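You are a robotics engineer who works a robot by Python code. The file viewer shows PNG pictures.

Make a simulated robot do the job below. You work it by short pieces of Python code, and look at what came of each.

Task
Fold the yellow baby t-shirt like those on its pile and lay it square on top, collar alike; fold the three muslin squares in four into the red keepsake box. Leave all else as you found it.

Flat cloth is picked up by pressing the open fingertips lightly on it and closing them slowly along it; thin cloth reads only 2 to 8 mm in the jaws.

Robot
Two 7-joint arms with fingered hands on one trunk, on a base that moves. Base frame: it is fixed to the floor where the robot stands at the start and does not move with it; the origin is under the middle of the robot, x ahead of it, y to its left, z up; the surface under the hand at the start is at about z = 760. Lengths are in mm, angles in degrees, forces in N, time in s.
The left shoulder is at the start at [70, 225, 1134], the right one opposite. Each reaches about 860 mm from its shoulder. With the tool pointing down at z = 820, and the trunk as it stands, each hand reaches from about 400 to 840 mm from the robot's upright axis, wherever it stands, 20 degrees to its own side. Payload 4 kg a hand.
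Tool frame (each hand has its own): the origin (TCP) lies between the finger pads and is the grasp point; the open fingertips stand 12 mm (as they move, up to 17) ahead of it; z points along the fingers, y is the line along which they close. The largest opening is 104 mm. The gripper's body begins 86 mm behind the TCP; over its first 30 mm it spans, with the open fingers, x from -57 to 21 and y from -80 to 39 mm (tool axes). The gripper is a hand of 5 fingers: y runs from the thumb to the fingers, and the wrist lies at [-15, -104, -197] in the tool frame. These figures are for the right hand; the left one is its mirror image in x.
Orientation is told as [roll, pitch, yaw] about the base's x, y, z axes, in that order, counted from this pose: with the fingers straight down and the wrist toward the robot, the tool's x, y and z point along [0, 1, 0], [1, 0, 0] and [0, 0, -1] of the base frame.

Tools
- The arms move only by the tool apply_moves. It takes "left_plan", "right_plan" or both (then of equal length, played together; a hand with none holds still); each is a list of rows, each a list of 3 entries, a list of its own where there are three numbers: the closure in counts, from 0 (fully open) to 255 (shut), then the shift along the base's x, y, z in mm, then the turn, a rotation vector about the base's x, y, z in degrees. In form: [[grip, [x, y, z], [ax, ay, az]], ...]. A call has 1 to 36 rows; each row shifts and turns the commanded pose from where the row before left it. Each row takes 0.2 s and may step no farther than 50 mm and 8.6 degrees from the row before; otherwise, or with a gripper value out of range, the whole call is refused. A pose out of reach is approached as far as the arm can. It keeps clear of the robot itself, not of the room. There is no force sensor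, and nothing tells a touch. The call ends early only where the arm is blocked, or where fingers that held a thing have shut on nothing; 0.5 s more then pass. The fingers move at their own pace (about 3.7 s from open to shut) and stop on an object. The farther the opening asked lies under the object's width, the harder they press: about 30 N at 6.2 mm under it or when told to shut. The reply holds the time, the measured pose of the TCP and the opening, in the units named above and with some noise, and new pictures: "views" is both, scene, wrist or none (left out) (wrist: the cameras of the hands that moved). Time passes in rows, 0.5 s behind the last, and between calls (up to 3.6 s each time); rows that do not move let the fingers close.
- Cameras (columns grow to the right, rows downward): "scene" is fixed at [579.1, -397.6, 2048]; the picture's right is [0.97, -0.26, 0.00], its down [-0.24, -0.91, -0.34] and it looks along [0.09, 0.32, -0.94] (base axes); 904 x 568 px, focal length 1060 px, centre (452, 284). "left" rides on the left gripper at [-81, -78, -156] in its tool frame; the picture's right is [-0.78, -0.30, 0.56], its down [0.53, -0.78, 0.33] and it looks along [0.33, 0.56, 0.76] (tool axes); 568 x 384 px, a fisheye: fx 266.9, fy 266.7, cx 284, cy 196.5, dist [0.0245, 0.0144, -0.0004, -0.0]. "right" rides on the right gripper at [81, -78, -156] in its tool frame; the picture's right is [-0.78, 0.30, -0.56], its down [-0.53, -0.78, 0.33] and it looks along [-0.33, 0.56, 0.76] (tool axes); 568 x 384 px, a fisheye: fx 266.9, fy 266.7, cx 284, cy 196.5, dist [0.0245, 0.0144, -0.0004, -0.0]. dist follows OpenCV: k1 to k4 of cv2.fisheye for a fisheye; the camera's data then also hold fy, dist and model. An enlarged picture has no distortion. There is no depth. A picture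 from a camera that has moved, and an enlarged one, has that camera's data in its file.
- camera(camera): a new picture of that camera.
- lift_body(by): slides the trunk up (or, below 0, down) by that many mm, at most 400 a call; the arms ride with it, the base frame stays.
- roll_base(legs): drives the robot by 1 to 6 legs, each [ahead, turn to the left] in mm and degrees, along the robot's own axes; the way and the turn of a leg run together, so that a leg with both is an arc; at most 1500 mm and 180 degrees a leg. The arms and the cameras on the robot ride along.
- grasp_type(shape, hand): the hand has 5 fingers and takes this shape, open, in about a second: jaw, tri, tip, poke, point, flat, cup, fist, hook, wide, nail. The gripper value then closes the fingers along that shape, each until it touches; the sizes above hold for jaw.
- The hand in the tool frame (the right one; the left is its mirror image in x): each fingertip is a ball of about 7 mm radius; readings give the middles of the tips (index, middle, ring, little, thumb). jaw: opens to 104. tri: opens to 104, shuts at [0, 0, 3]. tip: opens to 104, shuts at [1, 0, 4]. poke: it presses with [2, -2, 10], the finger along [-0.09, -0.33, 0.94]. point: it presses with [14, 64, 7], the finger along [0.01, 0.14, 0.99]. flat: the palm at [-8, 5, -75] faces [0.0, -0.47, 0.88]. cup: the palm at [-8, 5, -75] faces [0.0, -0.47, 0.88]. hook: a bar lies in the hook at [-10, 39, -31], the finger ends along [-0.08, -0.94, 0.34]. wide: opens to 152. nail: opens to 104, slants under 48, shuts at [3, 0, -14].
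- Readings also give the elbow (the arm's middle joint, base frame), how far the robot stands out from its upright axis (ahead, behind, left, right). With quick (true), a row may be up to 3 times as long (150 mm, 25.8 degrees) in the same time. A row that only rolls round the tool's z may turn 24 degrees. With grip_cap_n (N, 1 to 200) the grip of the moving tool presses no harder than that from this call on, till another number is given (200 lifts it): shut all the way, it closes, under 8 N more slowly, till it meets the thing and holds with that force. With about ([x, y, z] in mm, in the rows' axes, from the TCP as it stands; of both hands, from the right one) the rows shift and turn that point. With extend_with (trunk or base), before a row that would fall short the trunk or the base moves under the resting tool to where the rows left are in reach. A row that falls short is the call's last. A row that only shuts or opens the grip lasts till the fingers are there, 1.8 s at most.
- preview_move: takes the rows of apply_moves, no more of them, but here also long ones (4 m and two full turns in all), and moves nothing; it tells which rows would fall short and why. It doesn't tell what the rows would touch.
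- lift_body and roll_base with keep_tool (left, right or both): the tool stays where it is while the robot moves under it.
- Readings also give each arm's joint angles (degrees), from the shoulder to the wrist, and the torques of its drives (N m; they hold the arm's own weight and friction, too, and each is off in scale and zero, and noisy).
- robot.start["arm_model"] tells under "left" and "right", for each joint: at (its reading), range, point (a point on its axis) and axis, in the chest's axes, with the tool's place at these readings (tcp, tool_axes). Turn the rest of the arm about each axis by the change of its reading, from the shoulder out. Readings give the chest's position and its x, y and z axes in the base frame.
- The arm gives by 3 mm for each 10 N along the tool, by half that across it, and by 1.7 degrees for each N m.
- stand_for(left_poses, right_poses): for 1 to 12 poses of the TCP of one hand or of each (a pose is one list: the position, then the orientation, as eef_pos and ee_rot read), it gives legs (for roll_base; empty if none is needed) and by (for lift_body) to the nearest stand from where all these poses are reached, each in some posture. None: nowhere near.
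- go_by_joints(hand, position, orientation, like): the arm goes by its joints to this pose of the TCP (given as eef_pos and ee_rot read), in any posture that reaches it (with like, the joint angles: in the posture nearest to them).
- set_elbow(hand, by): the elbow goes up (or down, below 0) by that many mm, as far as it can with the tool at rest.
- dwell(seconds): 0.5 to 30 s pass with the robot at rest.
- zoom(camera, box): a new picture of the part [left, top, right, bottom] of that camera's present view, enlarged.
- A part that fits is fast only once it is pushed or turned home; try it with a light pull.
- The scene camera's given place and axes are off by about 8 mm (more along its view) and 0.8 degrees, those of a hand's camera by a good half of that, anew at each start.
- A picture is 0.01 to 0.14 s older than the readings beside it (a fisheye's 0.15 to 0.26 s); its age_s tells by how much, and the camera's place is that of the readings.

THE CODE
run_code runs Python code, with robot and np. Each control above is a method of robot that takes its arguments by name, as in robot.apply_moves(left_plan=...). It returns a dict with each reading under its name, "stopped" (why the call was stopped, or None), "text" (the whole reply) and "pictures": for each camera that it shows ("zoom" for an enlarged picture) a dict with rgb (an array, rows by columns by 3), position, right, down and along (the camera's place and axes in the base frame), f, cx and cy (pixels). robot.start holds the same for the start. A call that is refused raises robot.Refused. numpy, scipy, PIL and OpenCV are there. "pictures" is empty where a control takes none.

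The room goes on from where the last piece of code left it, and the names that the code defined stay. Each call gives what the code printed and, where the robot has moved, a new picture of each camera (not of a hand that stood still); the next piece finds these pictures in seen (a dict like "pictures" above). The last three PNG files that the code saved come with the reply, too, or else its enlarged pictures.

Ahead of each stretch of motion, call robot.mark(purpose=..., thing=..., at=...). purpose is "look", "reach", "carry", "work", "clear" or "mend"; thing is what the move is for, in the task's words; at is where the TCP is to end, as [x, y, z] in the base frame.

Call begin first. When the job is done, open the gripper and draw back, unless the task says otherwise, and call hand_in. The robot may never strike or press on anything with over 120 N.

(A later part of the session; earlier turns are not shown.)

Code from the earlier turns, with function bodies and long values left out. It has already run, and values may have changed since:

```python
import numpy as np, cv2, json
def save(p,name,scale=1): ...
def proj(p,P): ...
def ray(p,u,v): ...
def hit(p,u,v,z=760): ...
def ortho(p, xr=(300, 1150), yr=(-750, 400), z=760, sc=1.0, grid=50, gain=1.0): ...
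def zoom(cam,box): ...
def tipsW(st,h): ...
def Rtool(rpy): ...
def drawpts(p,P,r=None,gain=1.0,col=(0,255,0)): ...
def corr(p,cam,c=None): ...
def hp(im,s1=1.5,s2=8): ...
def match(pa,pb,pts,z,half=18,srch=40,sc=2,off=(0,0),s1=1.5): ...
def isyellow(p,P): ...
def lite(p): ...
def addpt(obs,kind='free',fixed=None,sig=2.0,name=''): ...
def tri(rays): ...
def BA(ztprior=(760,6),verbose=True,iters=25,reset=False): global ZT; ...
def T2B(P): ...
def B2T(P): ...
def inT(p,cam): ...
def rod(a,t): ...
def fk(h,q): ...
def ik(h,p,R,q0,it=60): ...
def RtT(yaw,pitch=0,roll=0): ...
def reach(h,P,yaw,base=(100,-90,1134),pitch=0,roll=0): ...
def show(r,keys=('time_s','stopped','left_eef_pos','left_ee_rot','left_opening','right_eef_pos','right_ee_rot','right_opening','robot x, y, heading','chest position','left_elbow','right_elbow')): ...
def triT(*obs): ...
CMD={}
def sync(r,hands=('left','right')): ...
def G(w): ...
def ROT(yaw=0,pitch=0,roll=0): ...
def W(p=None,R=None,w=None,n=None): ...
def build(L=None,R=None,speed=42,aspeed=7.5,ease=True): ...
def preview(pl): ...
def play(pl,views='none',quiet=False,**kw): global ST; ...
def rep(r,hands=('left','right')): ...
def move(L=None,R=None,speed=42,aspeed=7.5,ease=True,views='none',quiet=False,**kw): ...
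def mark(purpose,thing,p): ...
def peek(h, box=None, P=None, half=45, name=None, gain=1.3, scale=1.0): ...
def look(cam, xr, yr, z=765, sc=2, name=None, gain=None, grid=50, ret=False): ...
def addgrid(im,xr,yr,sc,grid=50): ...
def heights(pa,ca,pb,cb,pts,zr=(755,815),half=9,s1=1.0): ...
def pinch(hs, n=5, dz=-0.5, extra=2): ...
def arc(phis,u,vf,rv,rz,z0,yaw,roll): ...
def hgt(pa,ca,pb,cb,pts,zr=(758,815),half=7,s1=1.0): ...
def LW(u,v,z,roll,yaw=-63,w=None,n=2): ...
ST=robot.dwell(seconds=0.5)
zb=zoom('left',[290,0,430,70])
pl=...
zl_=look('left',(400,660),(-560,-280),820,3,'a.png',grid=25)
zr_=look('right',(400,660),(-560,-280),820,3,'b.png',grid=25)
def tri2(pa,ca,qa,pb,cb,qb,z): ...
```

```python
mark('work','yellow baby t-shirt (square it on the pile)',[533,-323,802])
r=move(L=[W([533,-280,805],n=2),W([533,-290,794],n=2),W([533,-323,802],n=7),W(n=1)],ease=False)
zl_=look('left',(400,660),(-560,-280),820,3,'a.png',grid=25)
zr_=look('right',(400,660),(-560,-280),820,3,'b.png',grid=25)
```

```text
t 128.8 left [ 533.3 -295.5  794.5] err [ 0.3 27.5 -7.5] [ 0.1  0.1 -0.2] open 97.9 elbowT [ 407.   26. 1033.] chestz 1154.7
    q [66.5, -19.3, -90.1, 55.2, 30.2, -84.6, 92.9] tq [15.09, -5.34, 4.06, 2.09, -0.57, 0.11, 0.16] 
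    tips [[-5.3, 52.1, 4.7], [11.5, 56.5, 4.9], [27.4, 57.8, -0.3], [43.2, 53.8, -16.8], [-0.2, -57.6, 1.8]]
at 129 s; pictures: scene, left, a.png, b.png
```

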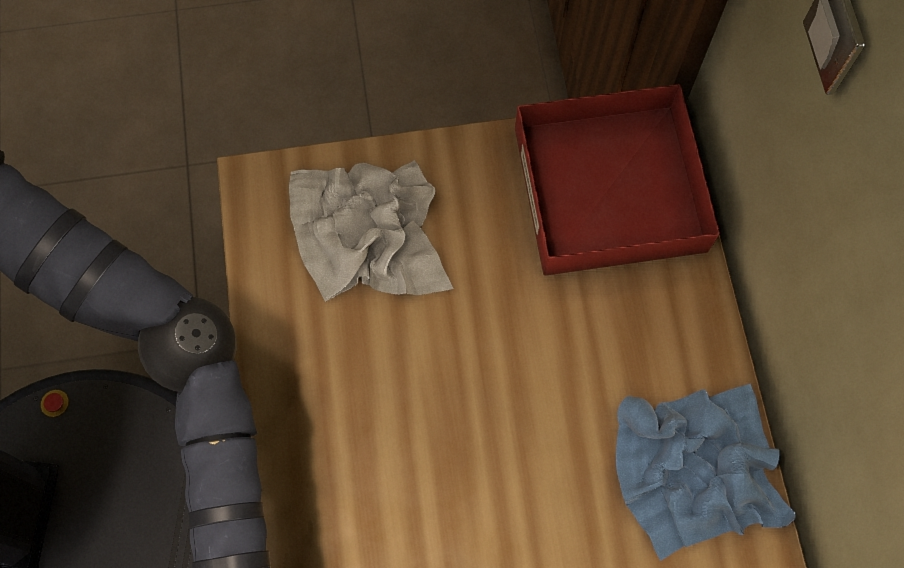

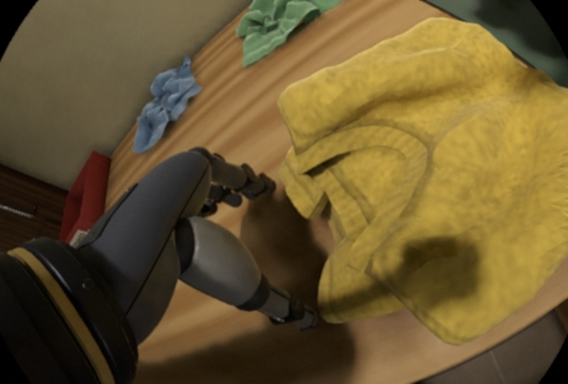

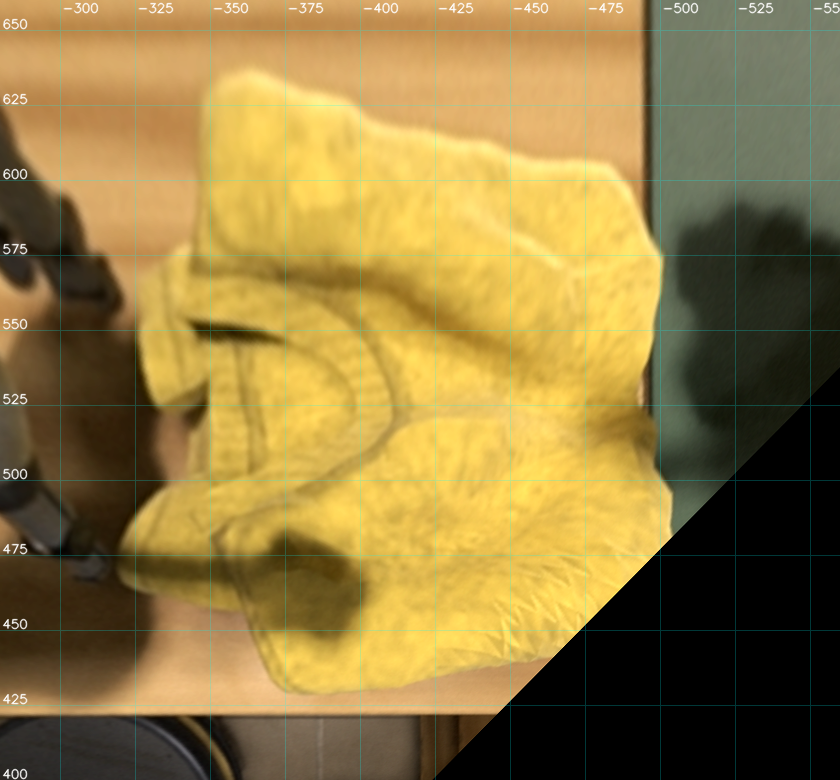

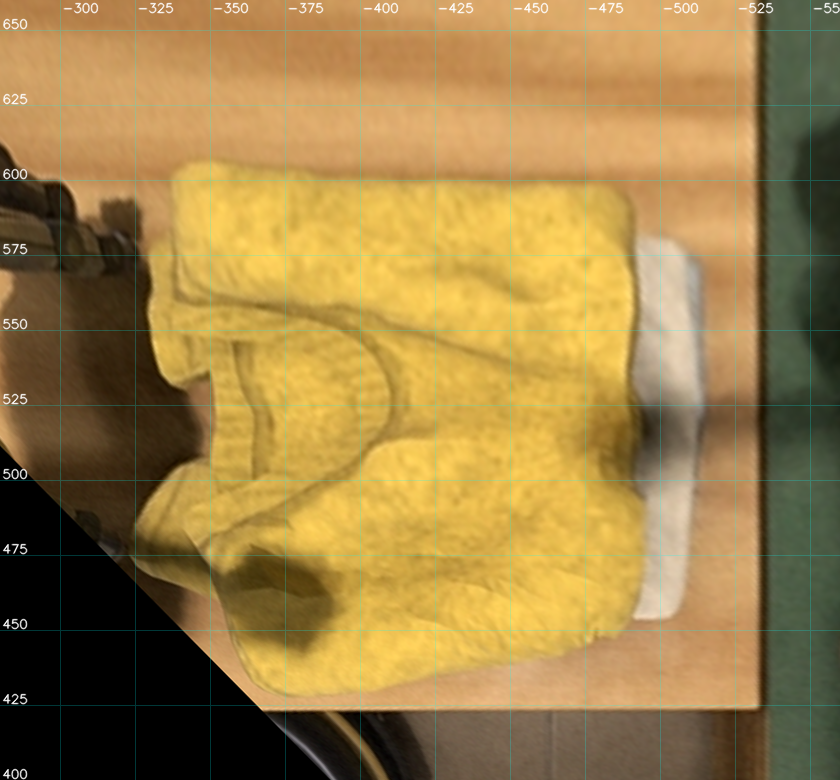

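```python
print(r['text'][:600]); print([l for l in r['text'].split('\n') if ':' not in l[:22] or 'short' in l])
sync(r,['left'])
pl=build(L=[W([533,-323,802],n=7)],ease=False); preview(pl)
```

```text
time_s: 128.8
left_eef_pos: [495.5, -355.3, 794.5]
left_ee_rot: [0.1, 0.1, -6.8]
left_opening: 97.9
left_shape: jaw
left_fingertips: [[-5.3, 52.1, 4.7], [11.5, 56.5, 4.9], [27.4, 57.8, -0.3], [43.2, 53.8, -16.8], [-0.2, -57.6, 1.8]]
left_joint angles: [66.5, -19.3, -90.1, 55.2, 30.2, -84.6, 92.9]
left_joint torques: [15.09, -5.34, 4.06, 2.09, -0.57, 0.11, 0.16]
left_elbow: [407.0, -21.0, 1033.0]
left hand out of reach, approached as far as the arm can: row 6 (row 6: the arm would meet the robot's body; short by 6.0 mm and 0.0 degrees)
right_eef_pos: [493.6, -615.1, 915.3]
right_ee_rot: [0.2, 0
["left hand out of reach, approached as far as the arm can: row 6 (row 6: the arm would meet the robot's body; short by 6.0 mm and 0.0 degrees)", "left joints allow a turn about the tool's z of: [120.0, 0.0]", 'trunk travel left (down, up): [-649.0, 291.0]']
left hand would fall short: row 1, 2, 3, 4, 5, 6, 7 (row 1: the arm would meet the robot's body; short by 4.0 mm and 0.0 degrees; no clear posture reaches the last pose from here; it does with the tool turned by [-12.0, -9.0, 0.0] degrees about the base axes; with extend_with the robot looks for a place from which the rows are in reach)
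left fingertips at the last pose, as now bent (base frame): [[543.0, -394.0, 797.0], [550.0, -378.0, 798.0], [552.0, -362.0, 802.0], [549.0, -346.0, 819.0], [434.0, -376.0, 800.0]]
at 129 s; pictures: scene
```

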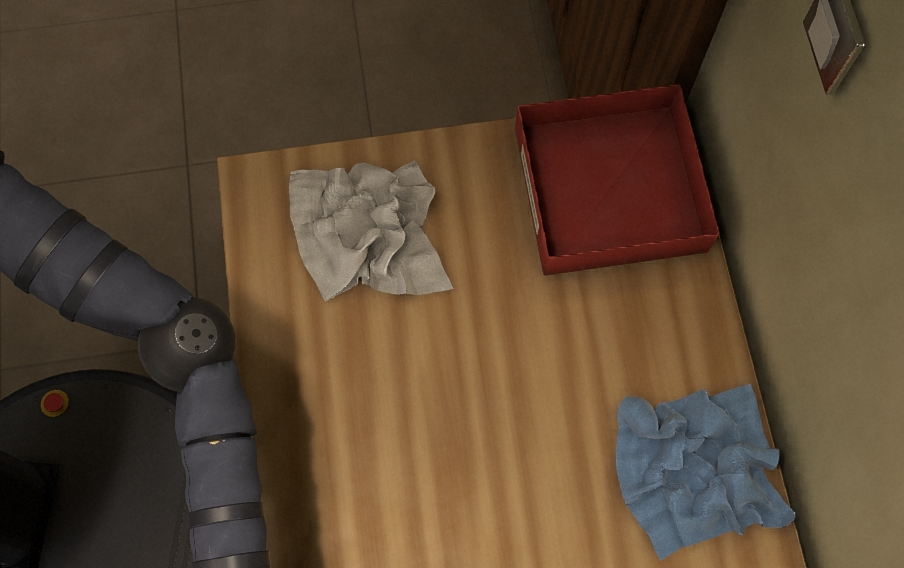

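```python
_play=play
def play(pl,views='none',quiet=False,**kw):
    r=_play(pl,views,quiet,**kw)
    bad=[l for l in r['text'].split('\n') if 'out of reach' in l or 'short by' in l]
    if bad: print('SHORT:',bad); sync(r,list(pl))
    return r
pl=build(L=[W([533,-298,796],ROT(roll=-10),n=3),W([533,-322,803],ROT(roll=-18),n=6),W(n=1)],ease=False); preview(pl)
r=play(pl)
zl_=look('left',(400,660),(-560,-280),820,3,'a.png',grid=25)
zr_=look('right',(400,660),(-560,-280),820,3,'b.png',grid=25)
```

```text
every row is in reach
left fingertips at the last pose, as now bent (base frame): [[543.0, -394.0, 800.0], [550.0, -379.0, 796.0], [552.0, -362.0, 795.0], [550.0, -342.0, 806.0], [434.0, -375.0, 801.0]]
t 131.2 left [ 532.6 -322.2  803.1] err [-0.4 -0.2  0.1] [-0.   0.2  0.2] open 97.9 elbowT [ 422.   62. 1015.] chestz 1153.9
    q [63.9, -12.4, -88.0, 65.9, 24.4, -74.5, 105.3] tq [15.38, -5.16, 4.78, 2.5, -0.59, 0.21, 0.07] 
    tips [[-5.3, 52.1, 4.7], [11.5, 56.5, 4.9], [27.4, 57.8, -0.3], [43.2, 53.8, -16.8], [-0.2, -57.6, 1.8]]
at 132 s; pictures: scene, left, a.png, b.png
```

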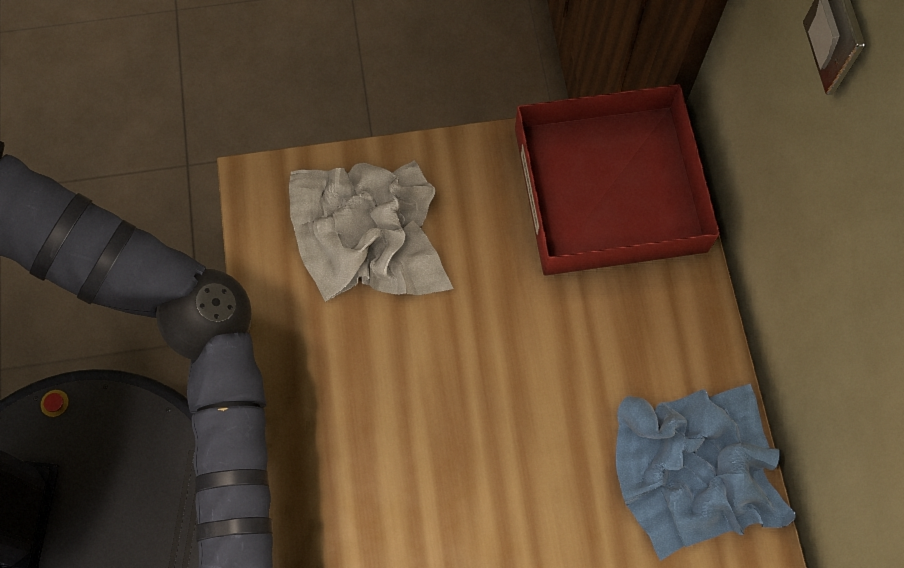

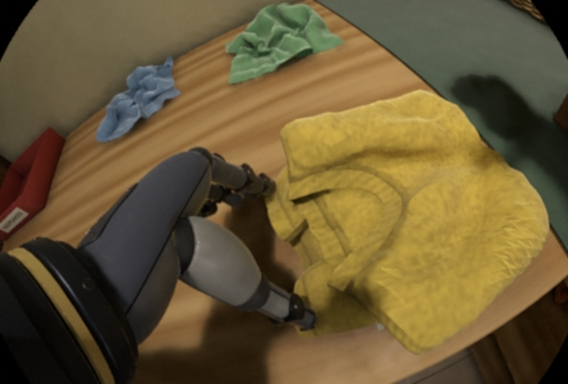

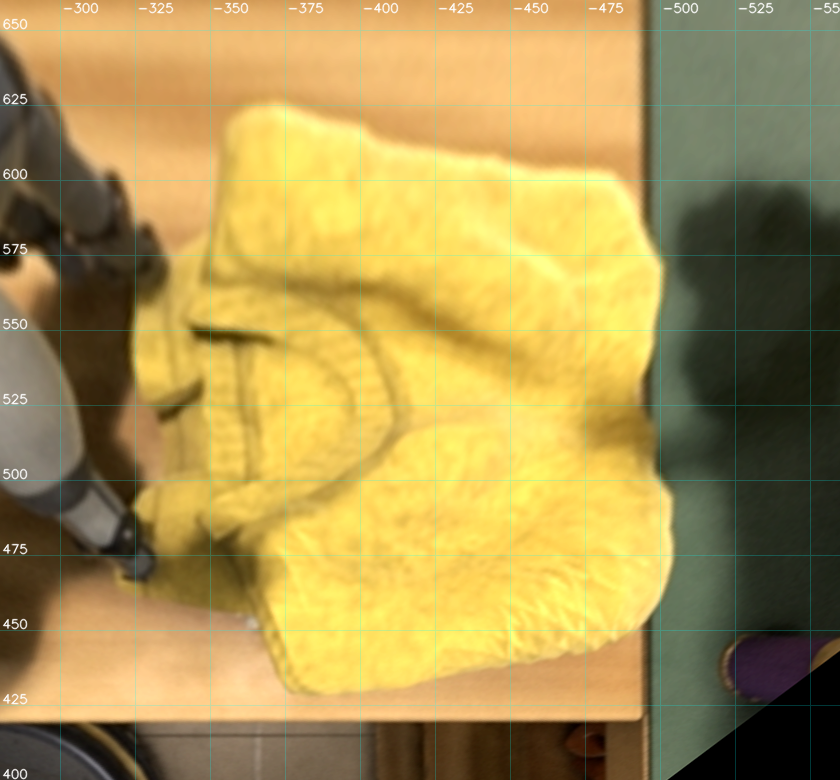

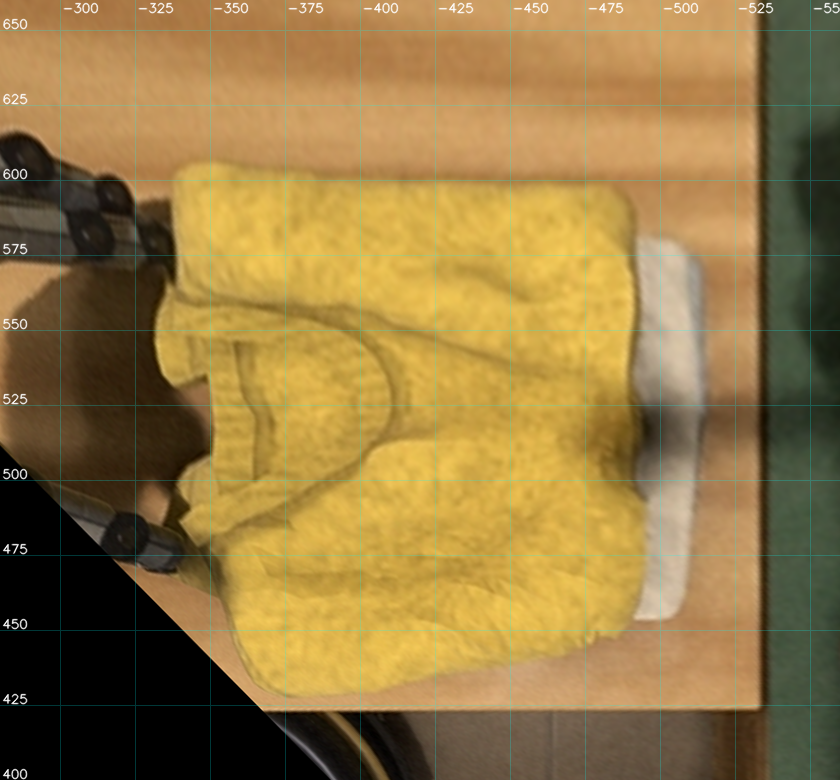

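```python
mark('mend','yellow baby t-shirt (square it on the pile)',[524,-462,812])
pl=build(L=[W([533,-295,808],n=2),W([533,-240,860],n=3),W(n=2),W(n=3),W(n=1)],R=[W([550,-520,905],0,96,n=2),W([524,-464,875],-2,n=8),W([524,-462,835],n=3),W([524,-462,815],n=3),W(n=1)])
preview(pl); r=play(pl)
zl_=look('left',(400,660),(-560,-280),815,3,'a.png',grid=25)
zr_=look('right',(400,660),(-560,-280),815,3,'b.png',grid=25)
```

```text
every row is in reach
left fingertips at the last pose, as now bent (base frame): [[552.0, -313.0, 857.0], [559.0, -297.0, 853.0], [562.0, -281.0, 852.0], [559.0, -260.0, 863.0], [444.0, -294.0, 858.0]]
right fingertips at the last pose, as now bent (base frame): [[491.0, -515.0, 812.0], [488.0, -532.0, 812.0], [487.0, -548.0, 816.0], [486.0, -564.0, 828.0], [445.0, -515.0, 813.0]]
t 135.3 left [ 532.9 -239.9  859.8] err [-0.1  0.1 -0.2] [-0.   0.1  0.2] open 97.9 elbowT [ 461.  143. 1027.] chestz 1153.5
    q [67.1, 3.1, -84.3, 91.1, 27.7, -85.3, 105.8] tq [15.66, -2.86, 6.0, 2.68, -0.58, 0.21, 0.08] 
    tips [[-5.3, 52.1, 4.7], [11.5, 56.5, 4.9], [27.4, 57.8, -0.3], [43.2, 53.8, -16.8], [-0.2, -57.6, 1.8]]
t 135.3 right [ 525.2 -460.7  815.9] err [1.2 1.3 0.9] [-0.  -0.2  0.1] open 95.2 elbowT [ 134. -541. 1111.] chestz 1153.5
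    q [74.2, 66.2, -94.2, 95.4, 62.8, -38.0, 30.5] tq [12.34, 3.18, 8.82, -0.15, -0.22, 0.5, -0.13] 
    tips [[5.6, 54.4, 4.2], [-10.7, 55.0, 3.9], [-26.7, 55.7, 0.0], [-42.9, 54.0, -17.6], [0.2, -55.9, 3.3]]
at 135 s; pictures: scene, right, left, a.png, b.png
```

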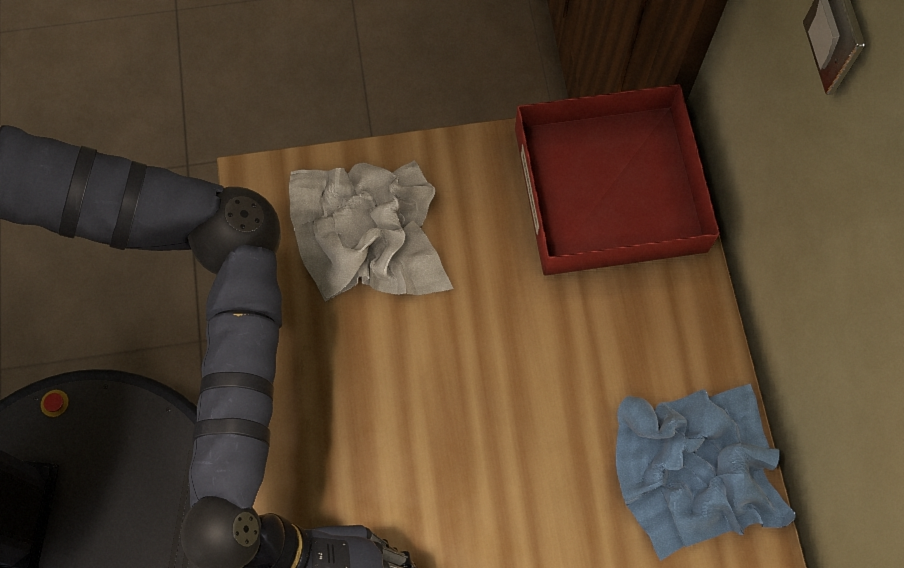

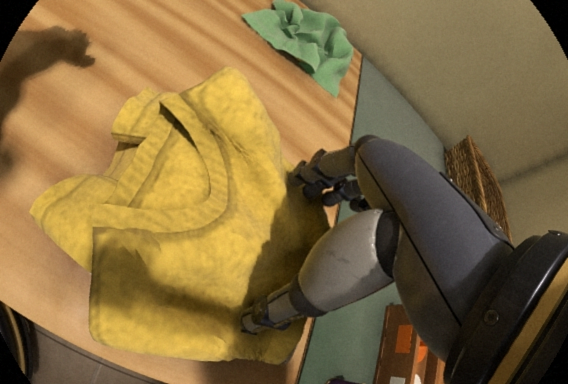

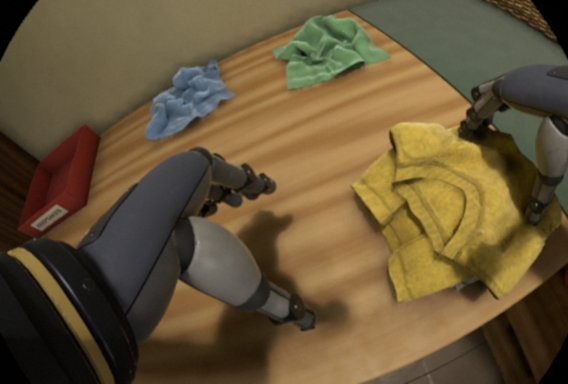

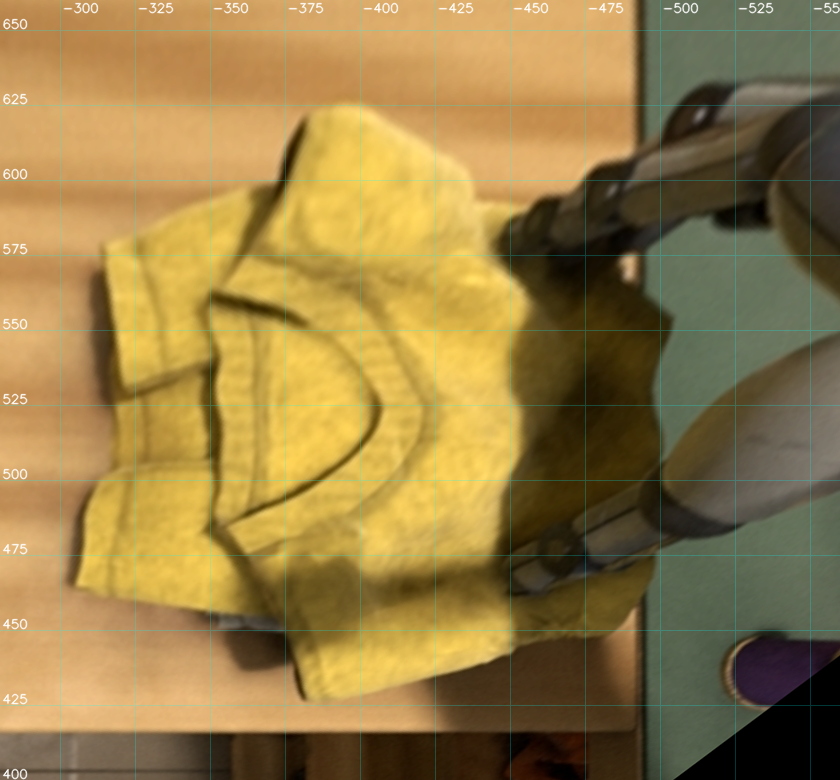

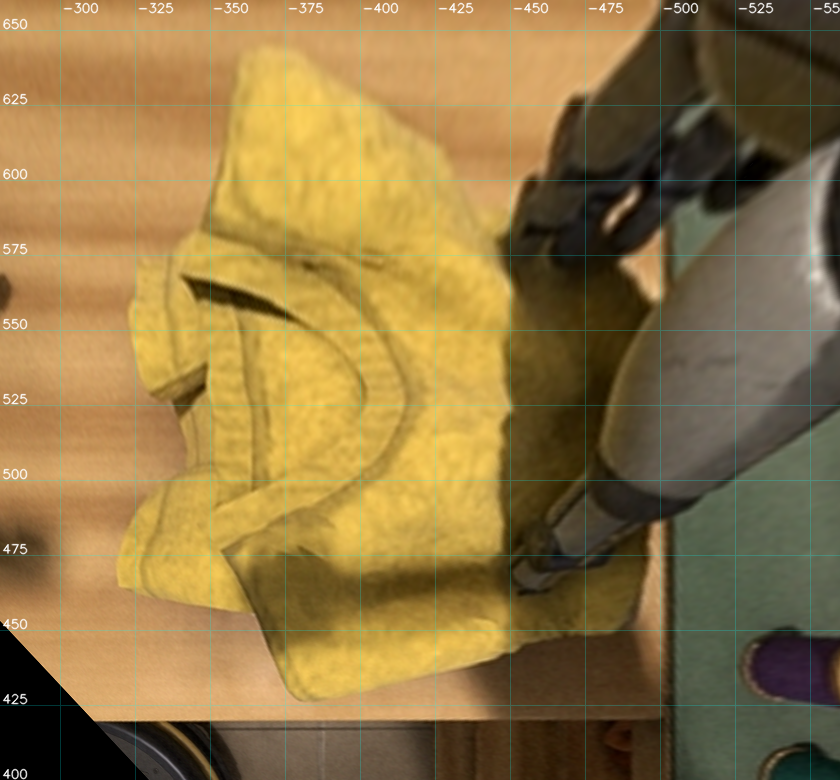

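```python
zl_prev=zl_
r=move(R=[W([524,-462,812],n=1),W([524,-471,812],n=3),W(n=1)],ease=False)
zl_=look('left',(400,660),(-560,-280),815,3,'a.png',grid=25)
m=match(inT(zl_prev,'left'),inT(zl_,'left'),[(560,-328),(480,-322),(525,-415),(450,-385),(455,-358)],815,half=12,srch=15)
print([None if a is None else np.round(a,1).tolist() for a in m])
```

```text
t 136.7 right [ 524.9 -469.7  812.7] err [0.9 1.3 0.7] [-0.  -0.1  0.1] open 93.0 elbowT [ 132. -541. 1110.] chestz 1153.5
    q [73.9, 66.4, -94.2, 94.0, 64.4, -37.1, 28.2] tq [13.12, 3.4, 8.82, 0.04, -0.28, 0.4, -0.14] 
    tips [[4.6, 54.7, 3.7], [-10.7, 55.0, 3.9], [-26.7, 55.7, 0.0], [-42.9, 54.0, -17.6], [-0.4, -55.0, 3.0]]
[[561.8, -333.8, 1.0], [479.6, -327.3, 1.0], [524.1, -424.0, 0.9], [450.5, -399.4, 0.8], [454.6, -364.9, 0.8]]
at 137 s; pictures: scene, right, a.png
```

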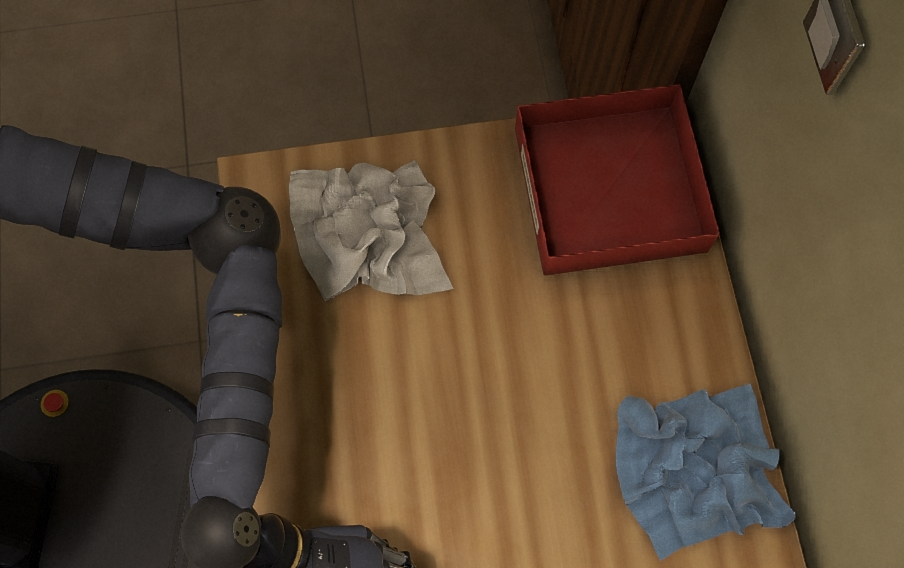

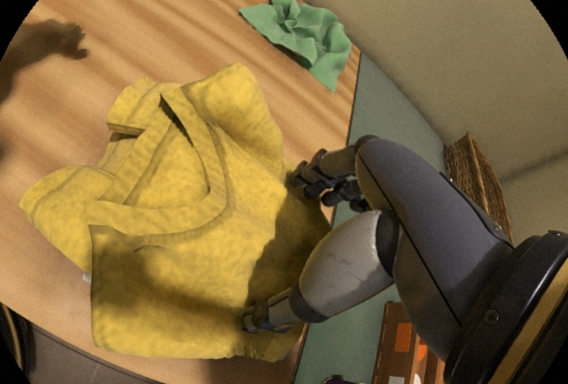

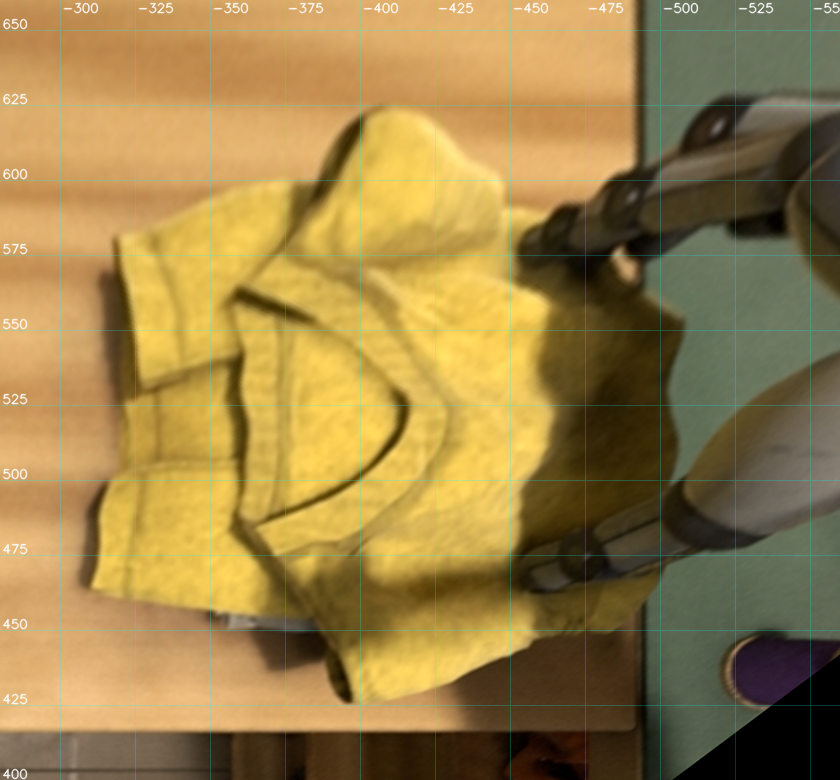

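```python
zl_prev=zl_
r=move(R=[W([524,-472,809.5],n=1),W([526,-489,809.5],n=5),W(n=1)],ease=False)
zl_=look('left',(400,660),(-560,-280),815,3,'a.png',grid=25)
m=match(inT(zl_prev,'left'),inT(zl_,'left'),[(560,-333),(480,-327),(525,-424),(450,-399)],815,half=12,srch=22)
print([None if a is None else np.round(a,1).tolist() for a in m])
```

```text
t 139.1 right [ 527.  -487.6  810.1] err [1.  1.4 0.6] [-0.  -0.1  0.1] open 90.9 elbowT [ 132. -541. 1110.] chestz 1153.5
    q [73.7, 66.4, -94.1, 90.6, 68.5, -35.7, 23.1] tq [13.11, 3.71, 9.49, -0.67, -0.18, 0.54, -0.26] 
    tips [[5.7, 55.4, 3.8], [-10.7, 55.0, 3.9], [-26.7, 55.7, 0.0], [-42.9, 54.0, -17.6], [1.5, -52.1, 1.7]]
[[559.4, -337.5, 1.0], [478.4, -332.6, 1.0], [524.7, -442.1, 1.0], [453.4, -406.7, 0.4]]
at 139 s; pictures: scene, right, a.png
```

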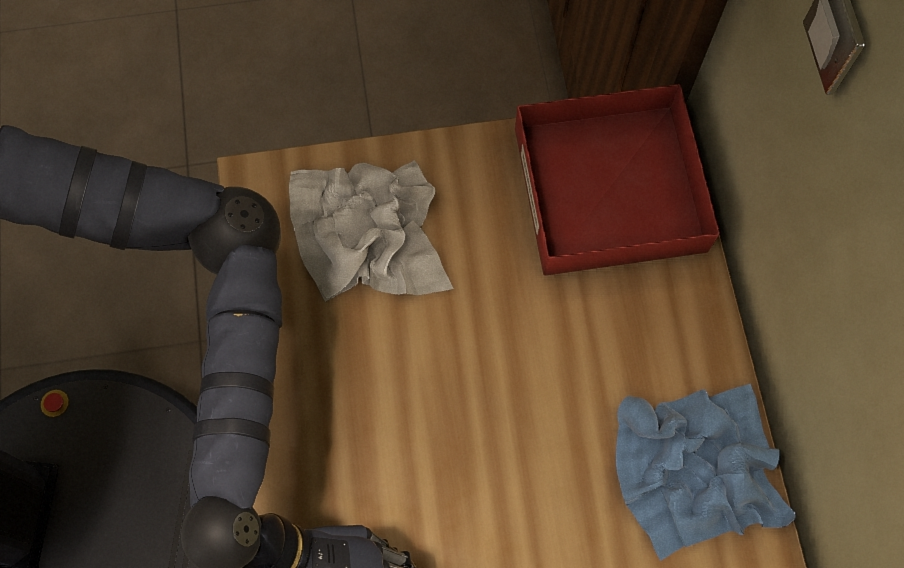

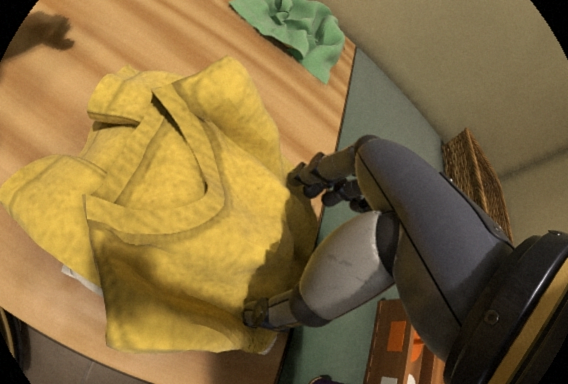

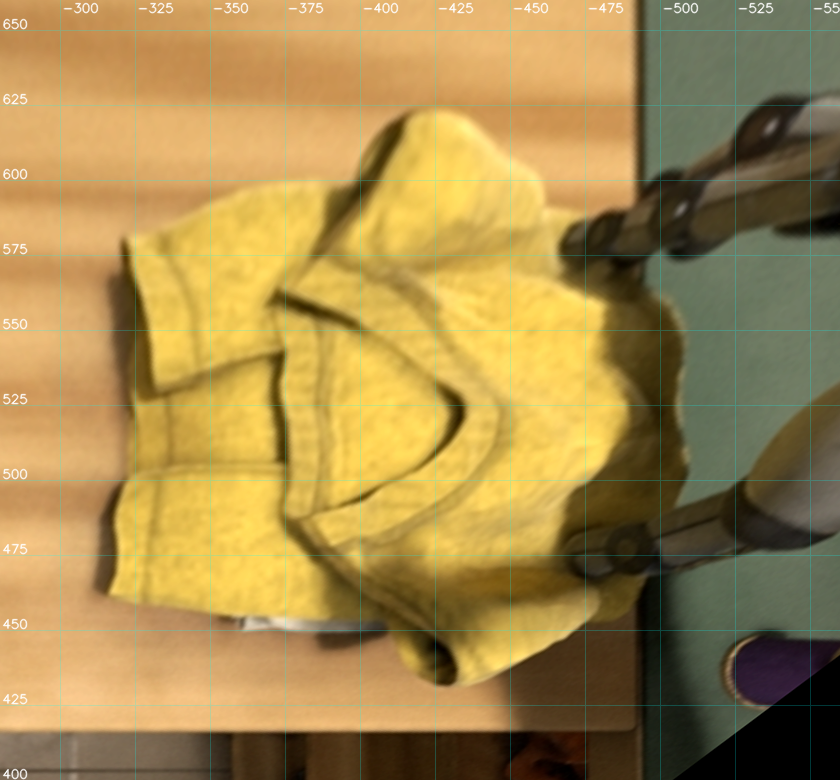

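```python
zl_prev=zl_
r=move(R=[W([524,-460,809.5],n=8),W(n=1)],ease=False)
zl_=look('left',(400,660),(-560,-280),815,3,'a.png',grid=25)
m=match(inT(zl_prev,'left'),inT(zl_,'left'),[(560,-337),(480,-332),(525,-442)],815,half=12,srch=35)
print([None if a is None else np.round(a,1).tolist() for a in m])
```

```text
t 144.7 right [ 524.8 -458.7  810.2] err [0.8 1.3 0.7] [-0.  -0.1  0.1] open 86.7 elbowT [ 133. -540. 1107.] chestz 1153.5
    q [72.8, 65.9, -93.3, 95.4, 61.7, -37.9, 31.1] tq [12.97, 3.37, 9.17, 0.63, 0.03, 0.57, -0.16] 
    tips [[5.7, 55.4, 3.8], [-11.7, 55.0, 3.6], [-26.7, 55.7, 0.0], [-42.9, 54.0, -17.6], [1.5, -52.1, 1.7]]
[[546.4, -322.0, 0.8], [477.6, -317.8, 0.9], [523.0, -420.7, 1.0]]
at 145 s; pictures: scene, right, a.png
```

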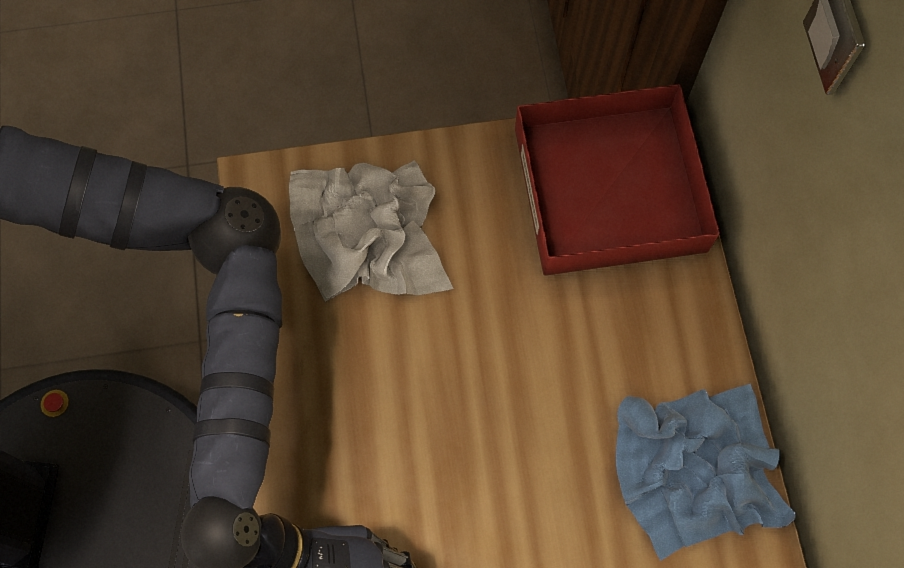

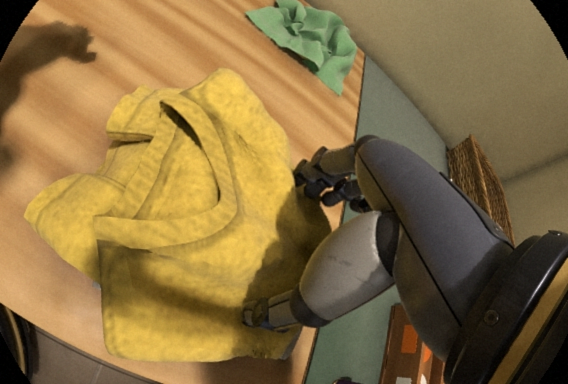

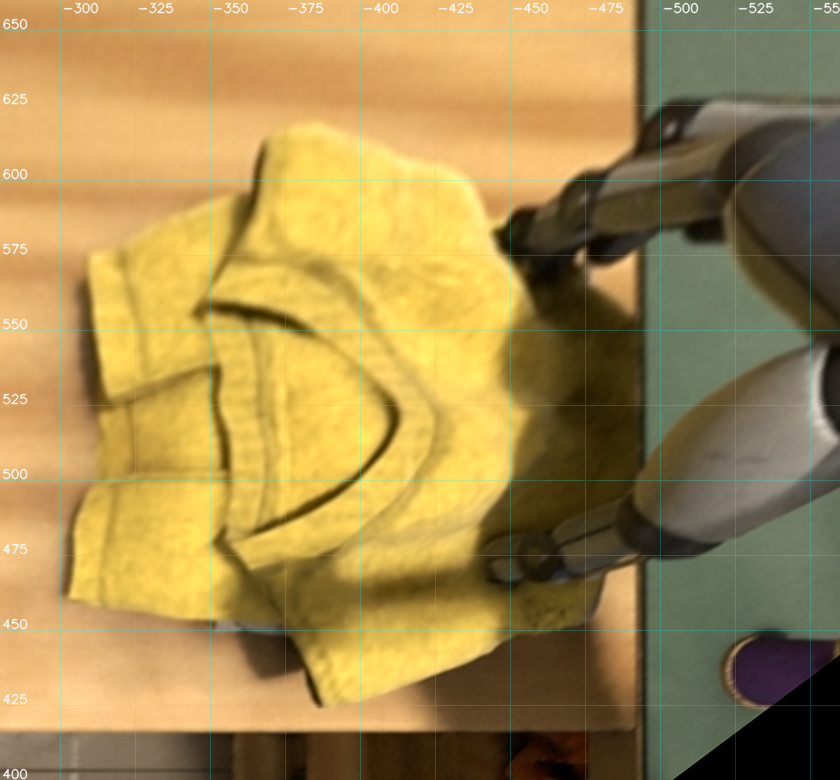

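```python
mark('mend','yellow baby t-shirt (lay it 25 mm farther on)',[523,-468,860])
pl=build(L=[W(n=3),W(n=3),W(n=1)],R=[W([524,-461,860],-8,36,n=3),W([523,-468,870],-90,n=3),W(n=1)]); pl.pop('left')
preview(pl); r=play(pl)
zl_=look('left',(400,660),(-560,-280),820,3,'a.png',grid=25)
zr_=look('right',(400,660),(-560,-280),820,3,'b.png',grid=25)
```

```text
every row is in reach
right fingertips at the last pose, as now bent (base frame): [[466.0, -579.0, 867.0], [449.0, -577.0, 868.0], [433.0, -576.0, 871.0], [418.0, -572.0, 888.0], [474.0, -472.0, 869.0]]
t 148.3 right [ 524.2 -466.1  870.3] err [1.2 1.9 0.3] [-0.2 -0.2  0.1] open 33.9 elbowT [ 232. -499. 1103.] chestz 1154.6
    q [77.3, 47.5, -86.9, 91.0, 48.9, -102.4, 118.4] tq [16.68, 1.57, 8.39, -0.08, -0.89, -0.36, -0.12] 
    tips [[6.9, 25.1, 4.2], [-11.5, 25.4, 3.9], [-26.5, 25.0, -0.1], [-43.5, 27.9, -11.8], [-0.3, -25.6, 2.8]]
at 148 s; pictures: scene, right, a.png, b.png
```

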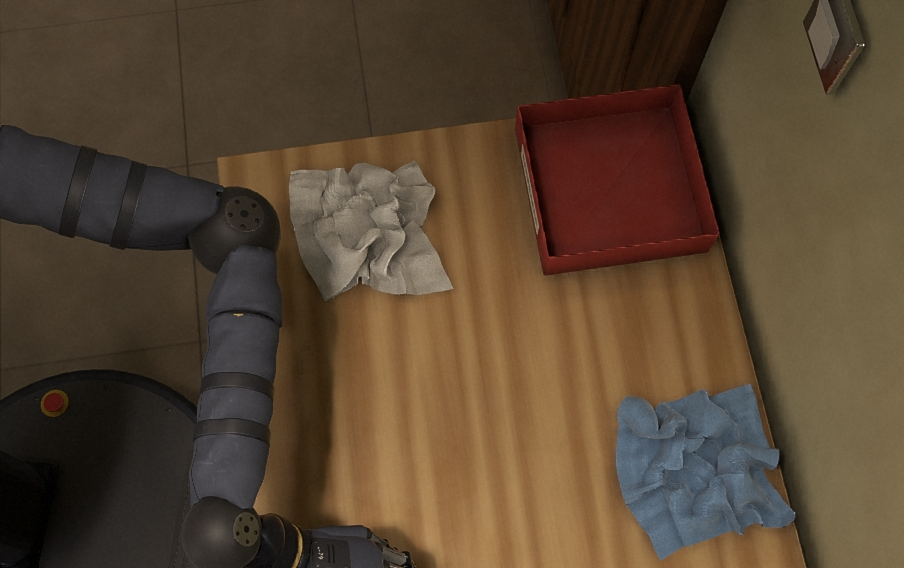

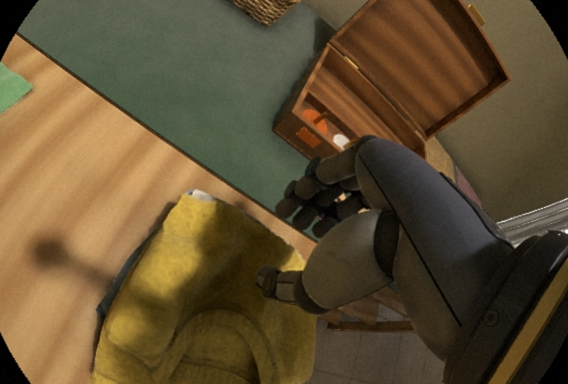

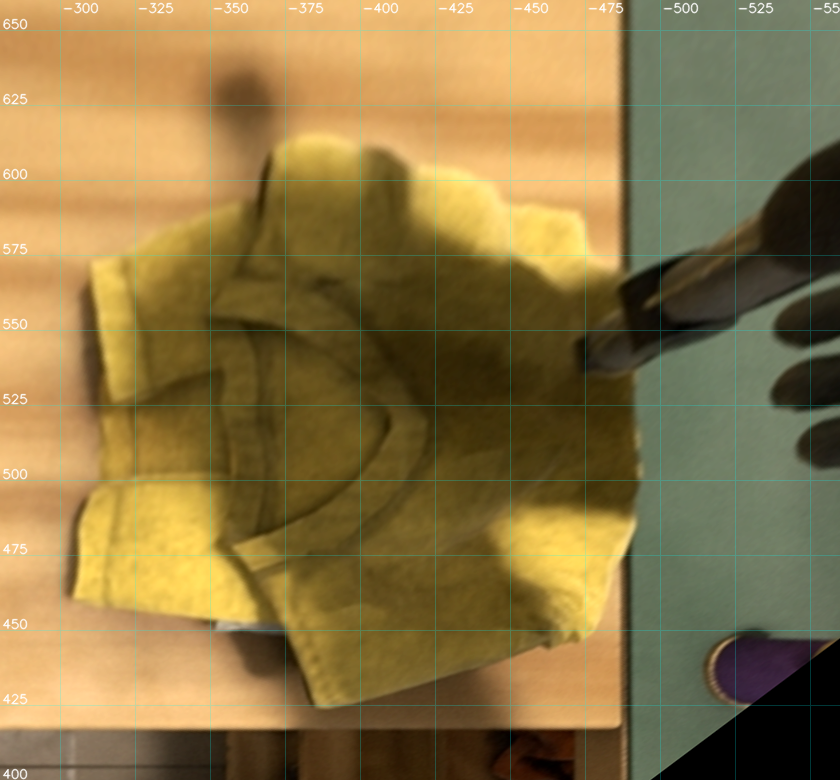

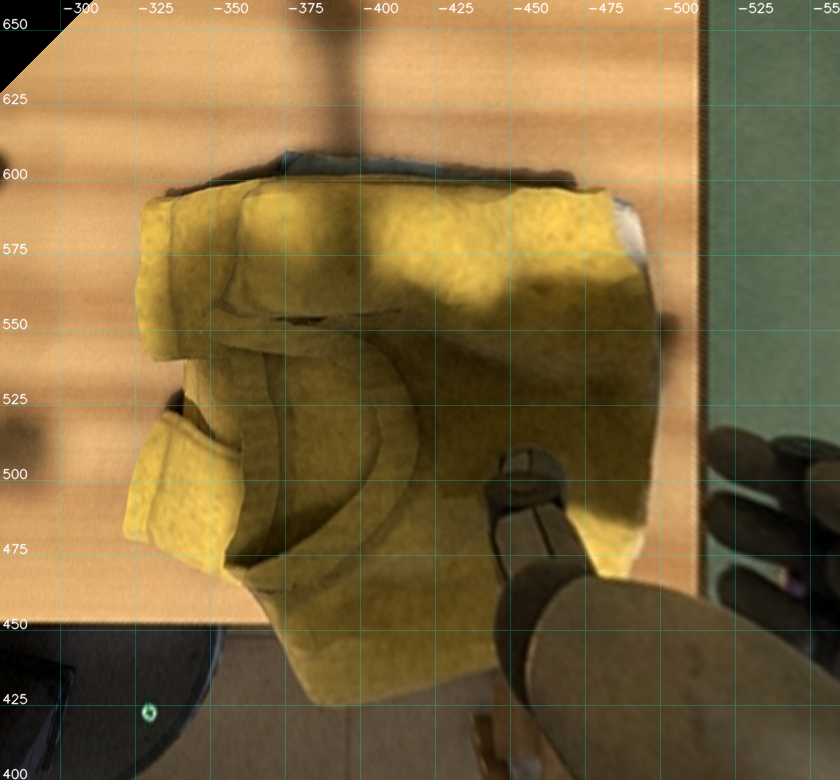

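```python
import inspect
print(CMD)
pl=robot.camera(camera='left')['pictures']['left']; pr=robot.camera(camera='right')['pictures']['right']
save(pl['rgb'],'a.png',2); save(pr['rgb'],'b.png',2)
```

```text
{'left': {'p': array([ 533., -240.,  860.]), 'R': Rotation.from_matrix(array([[ 1.        , -0.        ,  0.        ],
                            [ 0.        ,  0.95105652,  0.30901699],
                            [-0.        , -0.30901699,  0.95105652]])), 'g': 10}, 'right': {'p': array([ 523., -468.,  870.]), 'R': Rotation.from_matrix(array([[ 0.,  1.,  0.],
                            [-1.,  0., -0.],
                            [-0.,  0.,  1.]])), 'g': 167}}
at 148 s; pictures: a.png, b.png
```

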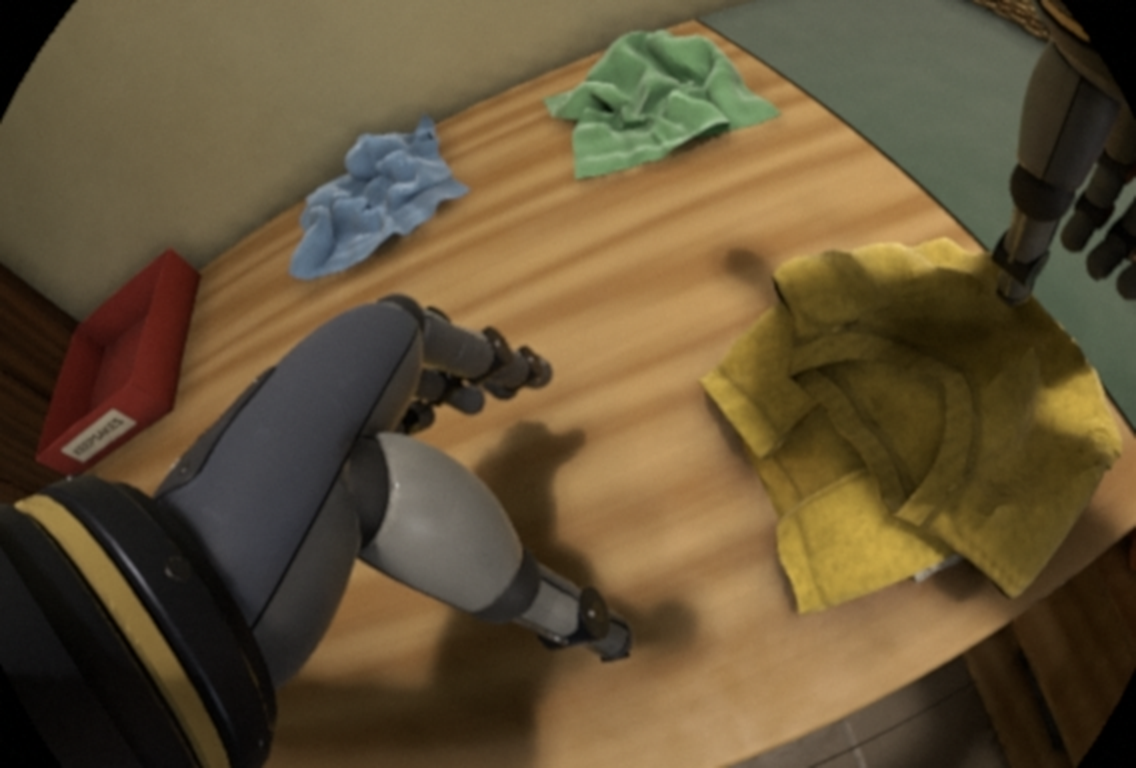

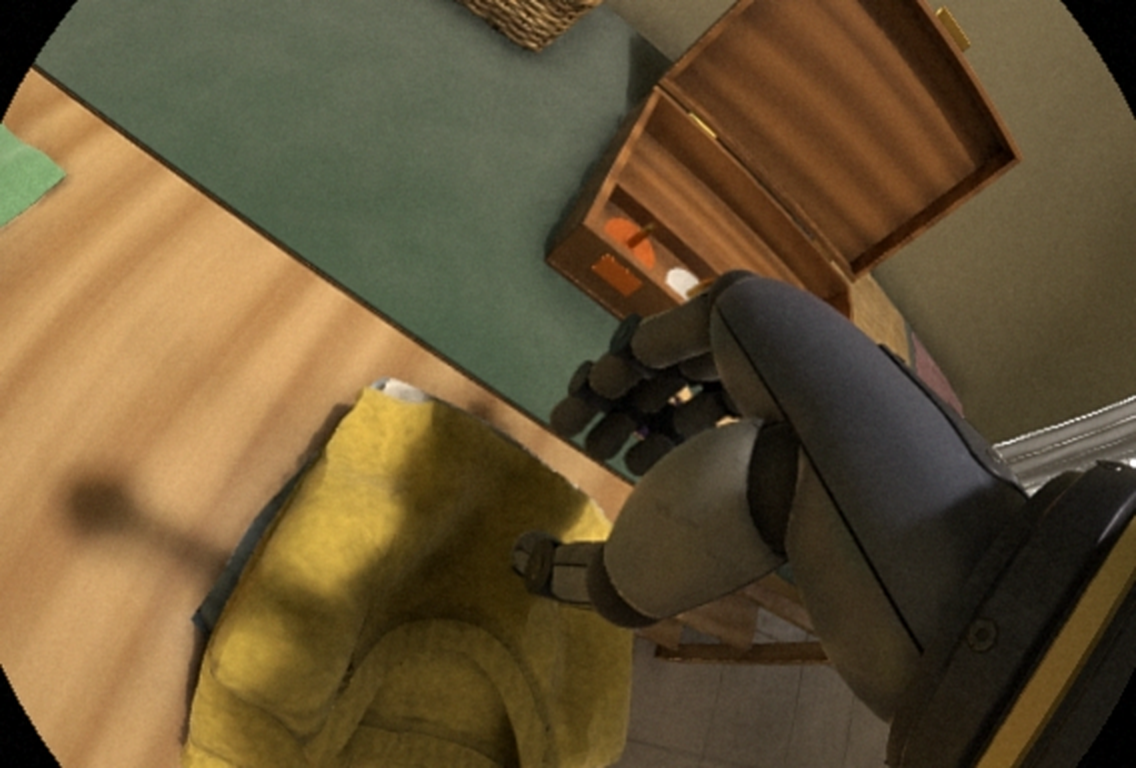

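```python
zl=look('left',(400,640),(-540,-270),z=812,sc=3,name='a.png',grid=25)
zr=look('right',(400,640),(-540,-270),z=812,sc=3,name='b.png',grid=25)
print(ST['right_fingertips'])
```

```text
[[6.9, 25.1, 4.2], [-11.5, 25.4, 3.9], [-26.5, 25.0, -0.1], [-43.5, 27.9, -11.8], [-0.3, -25.6, 2.8]]
at 148 s; pictures: a.png, b.png
```

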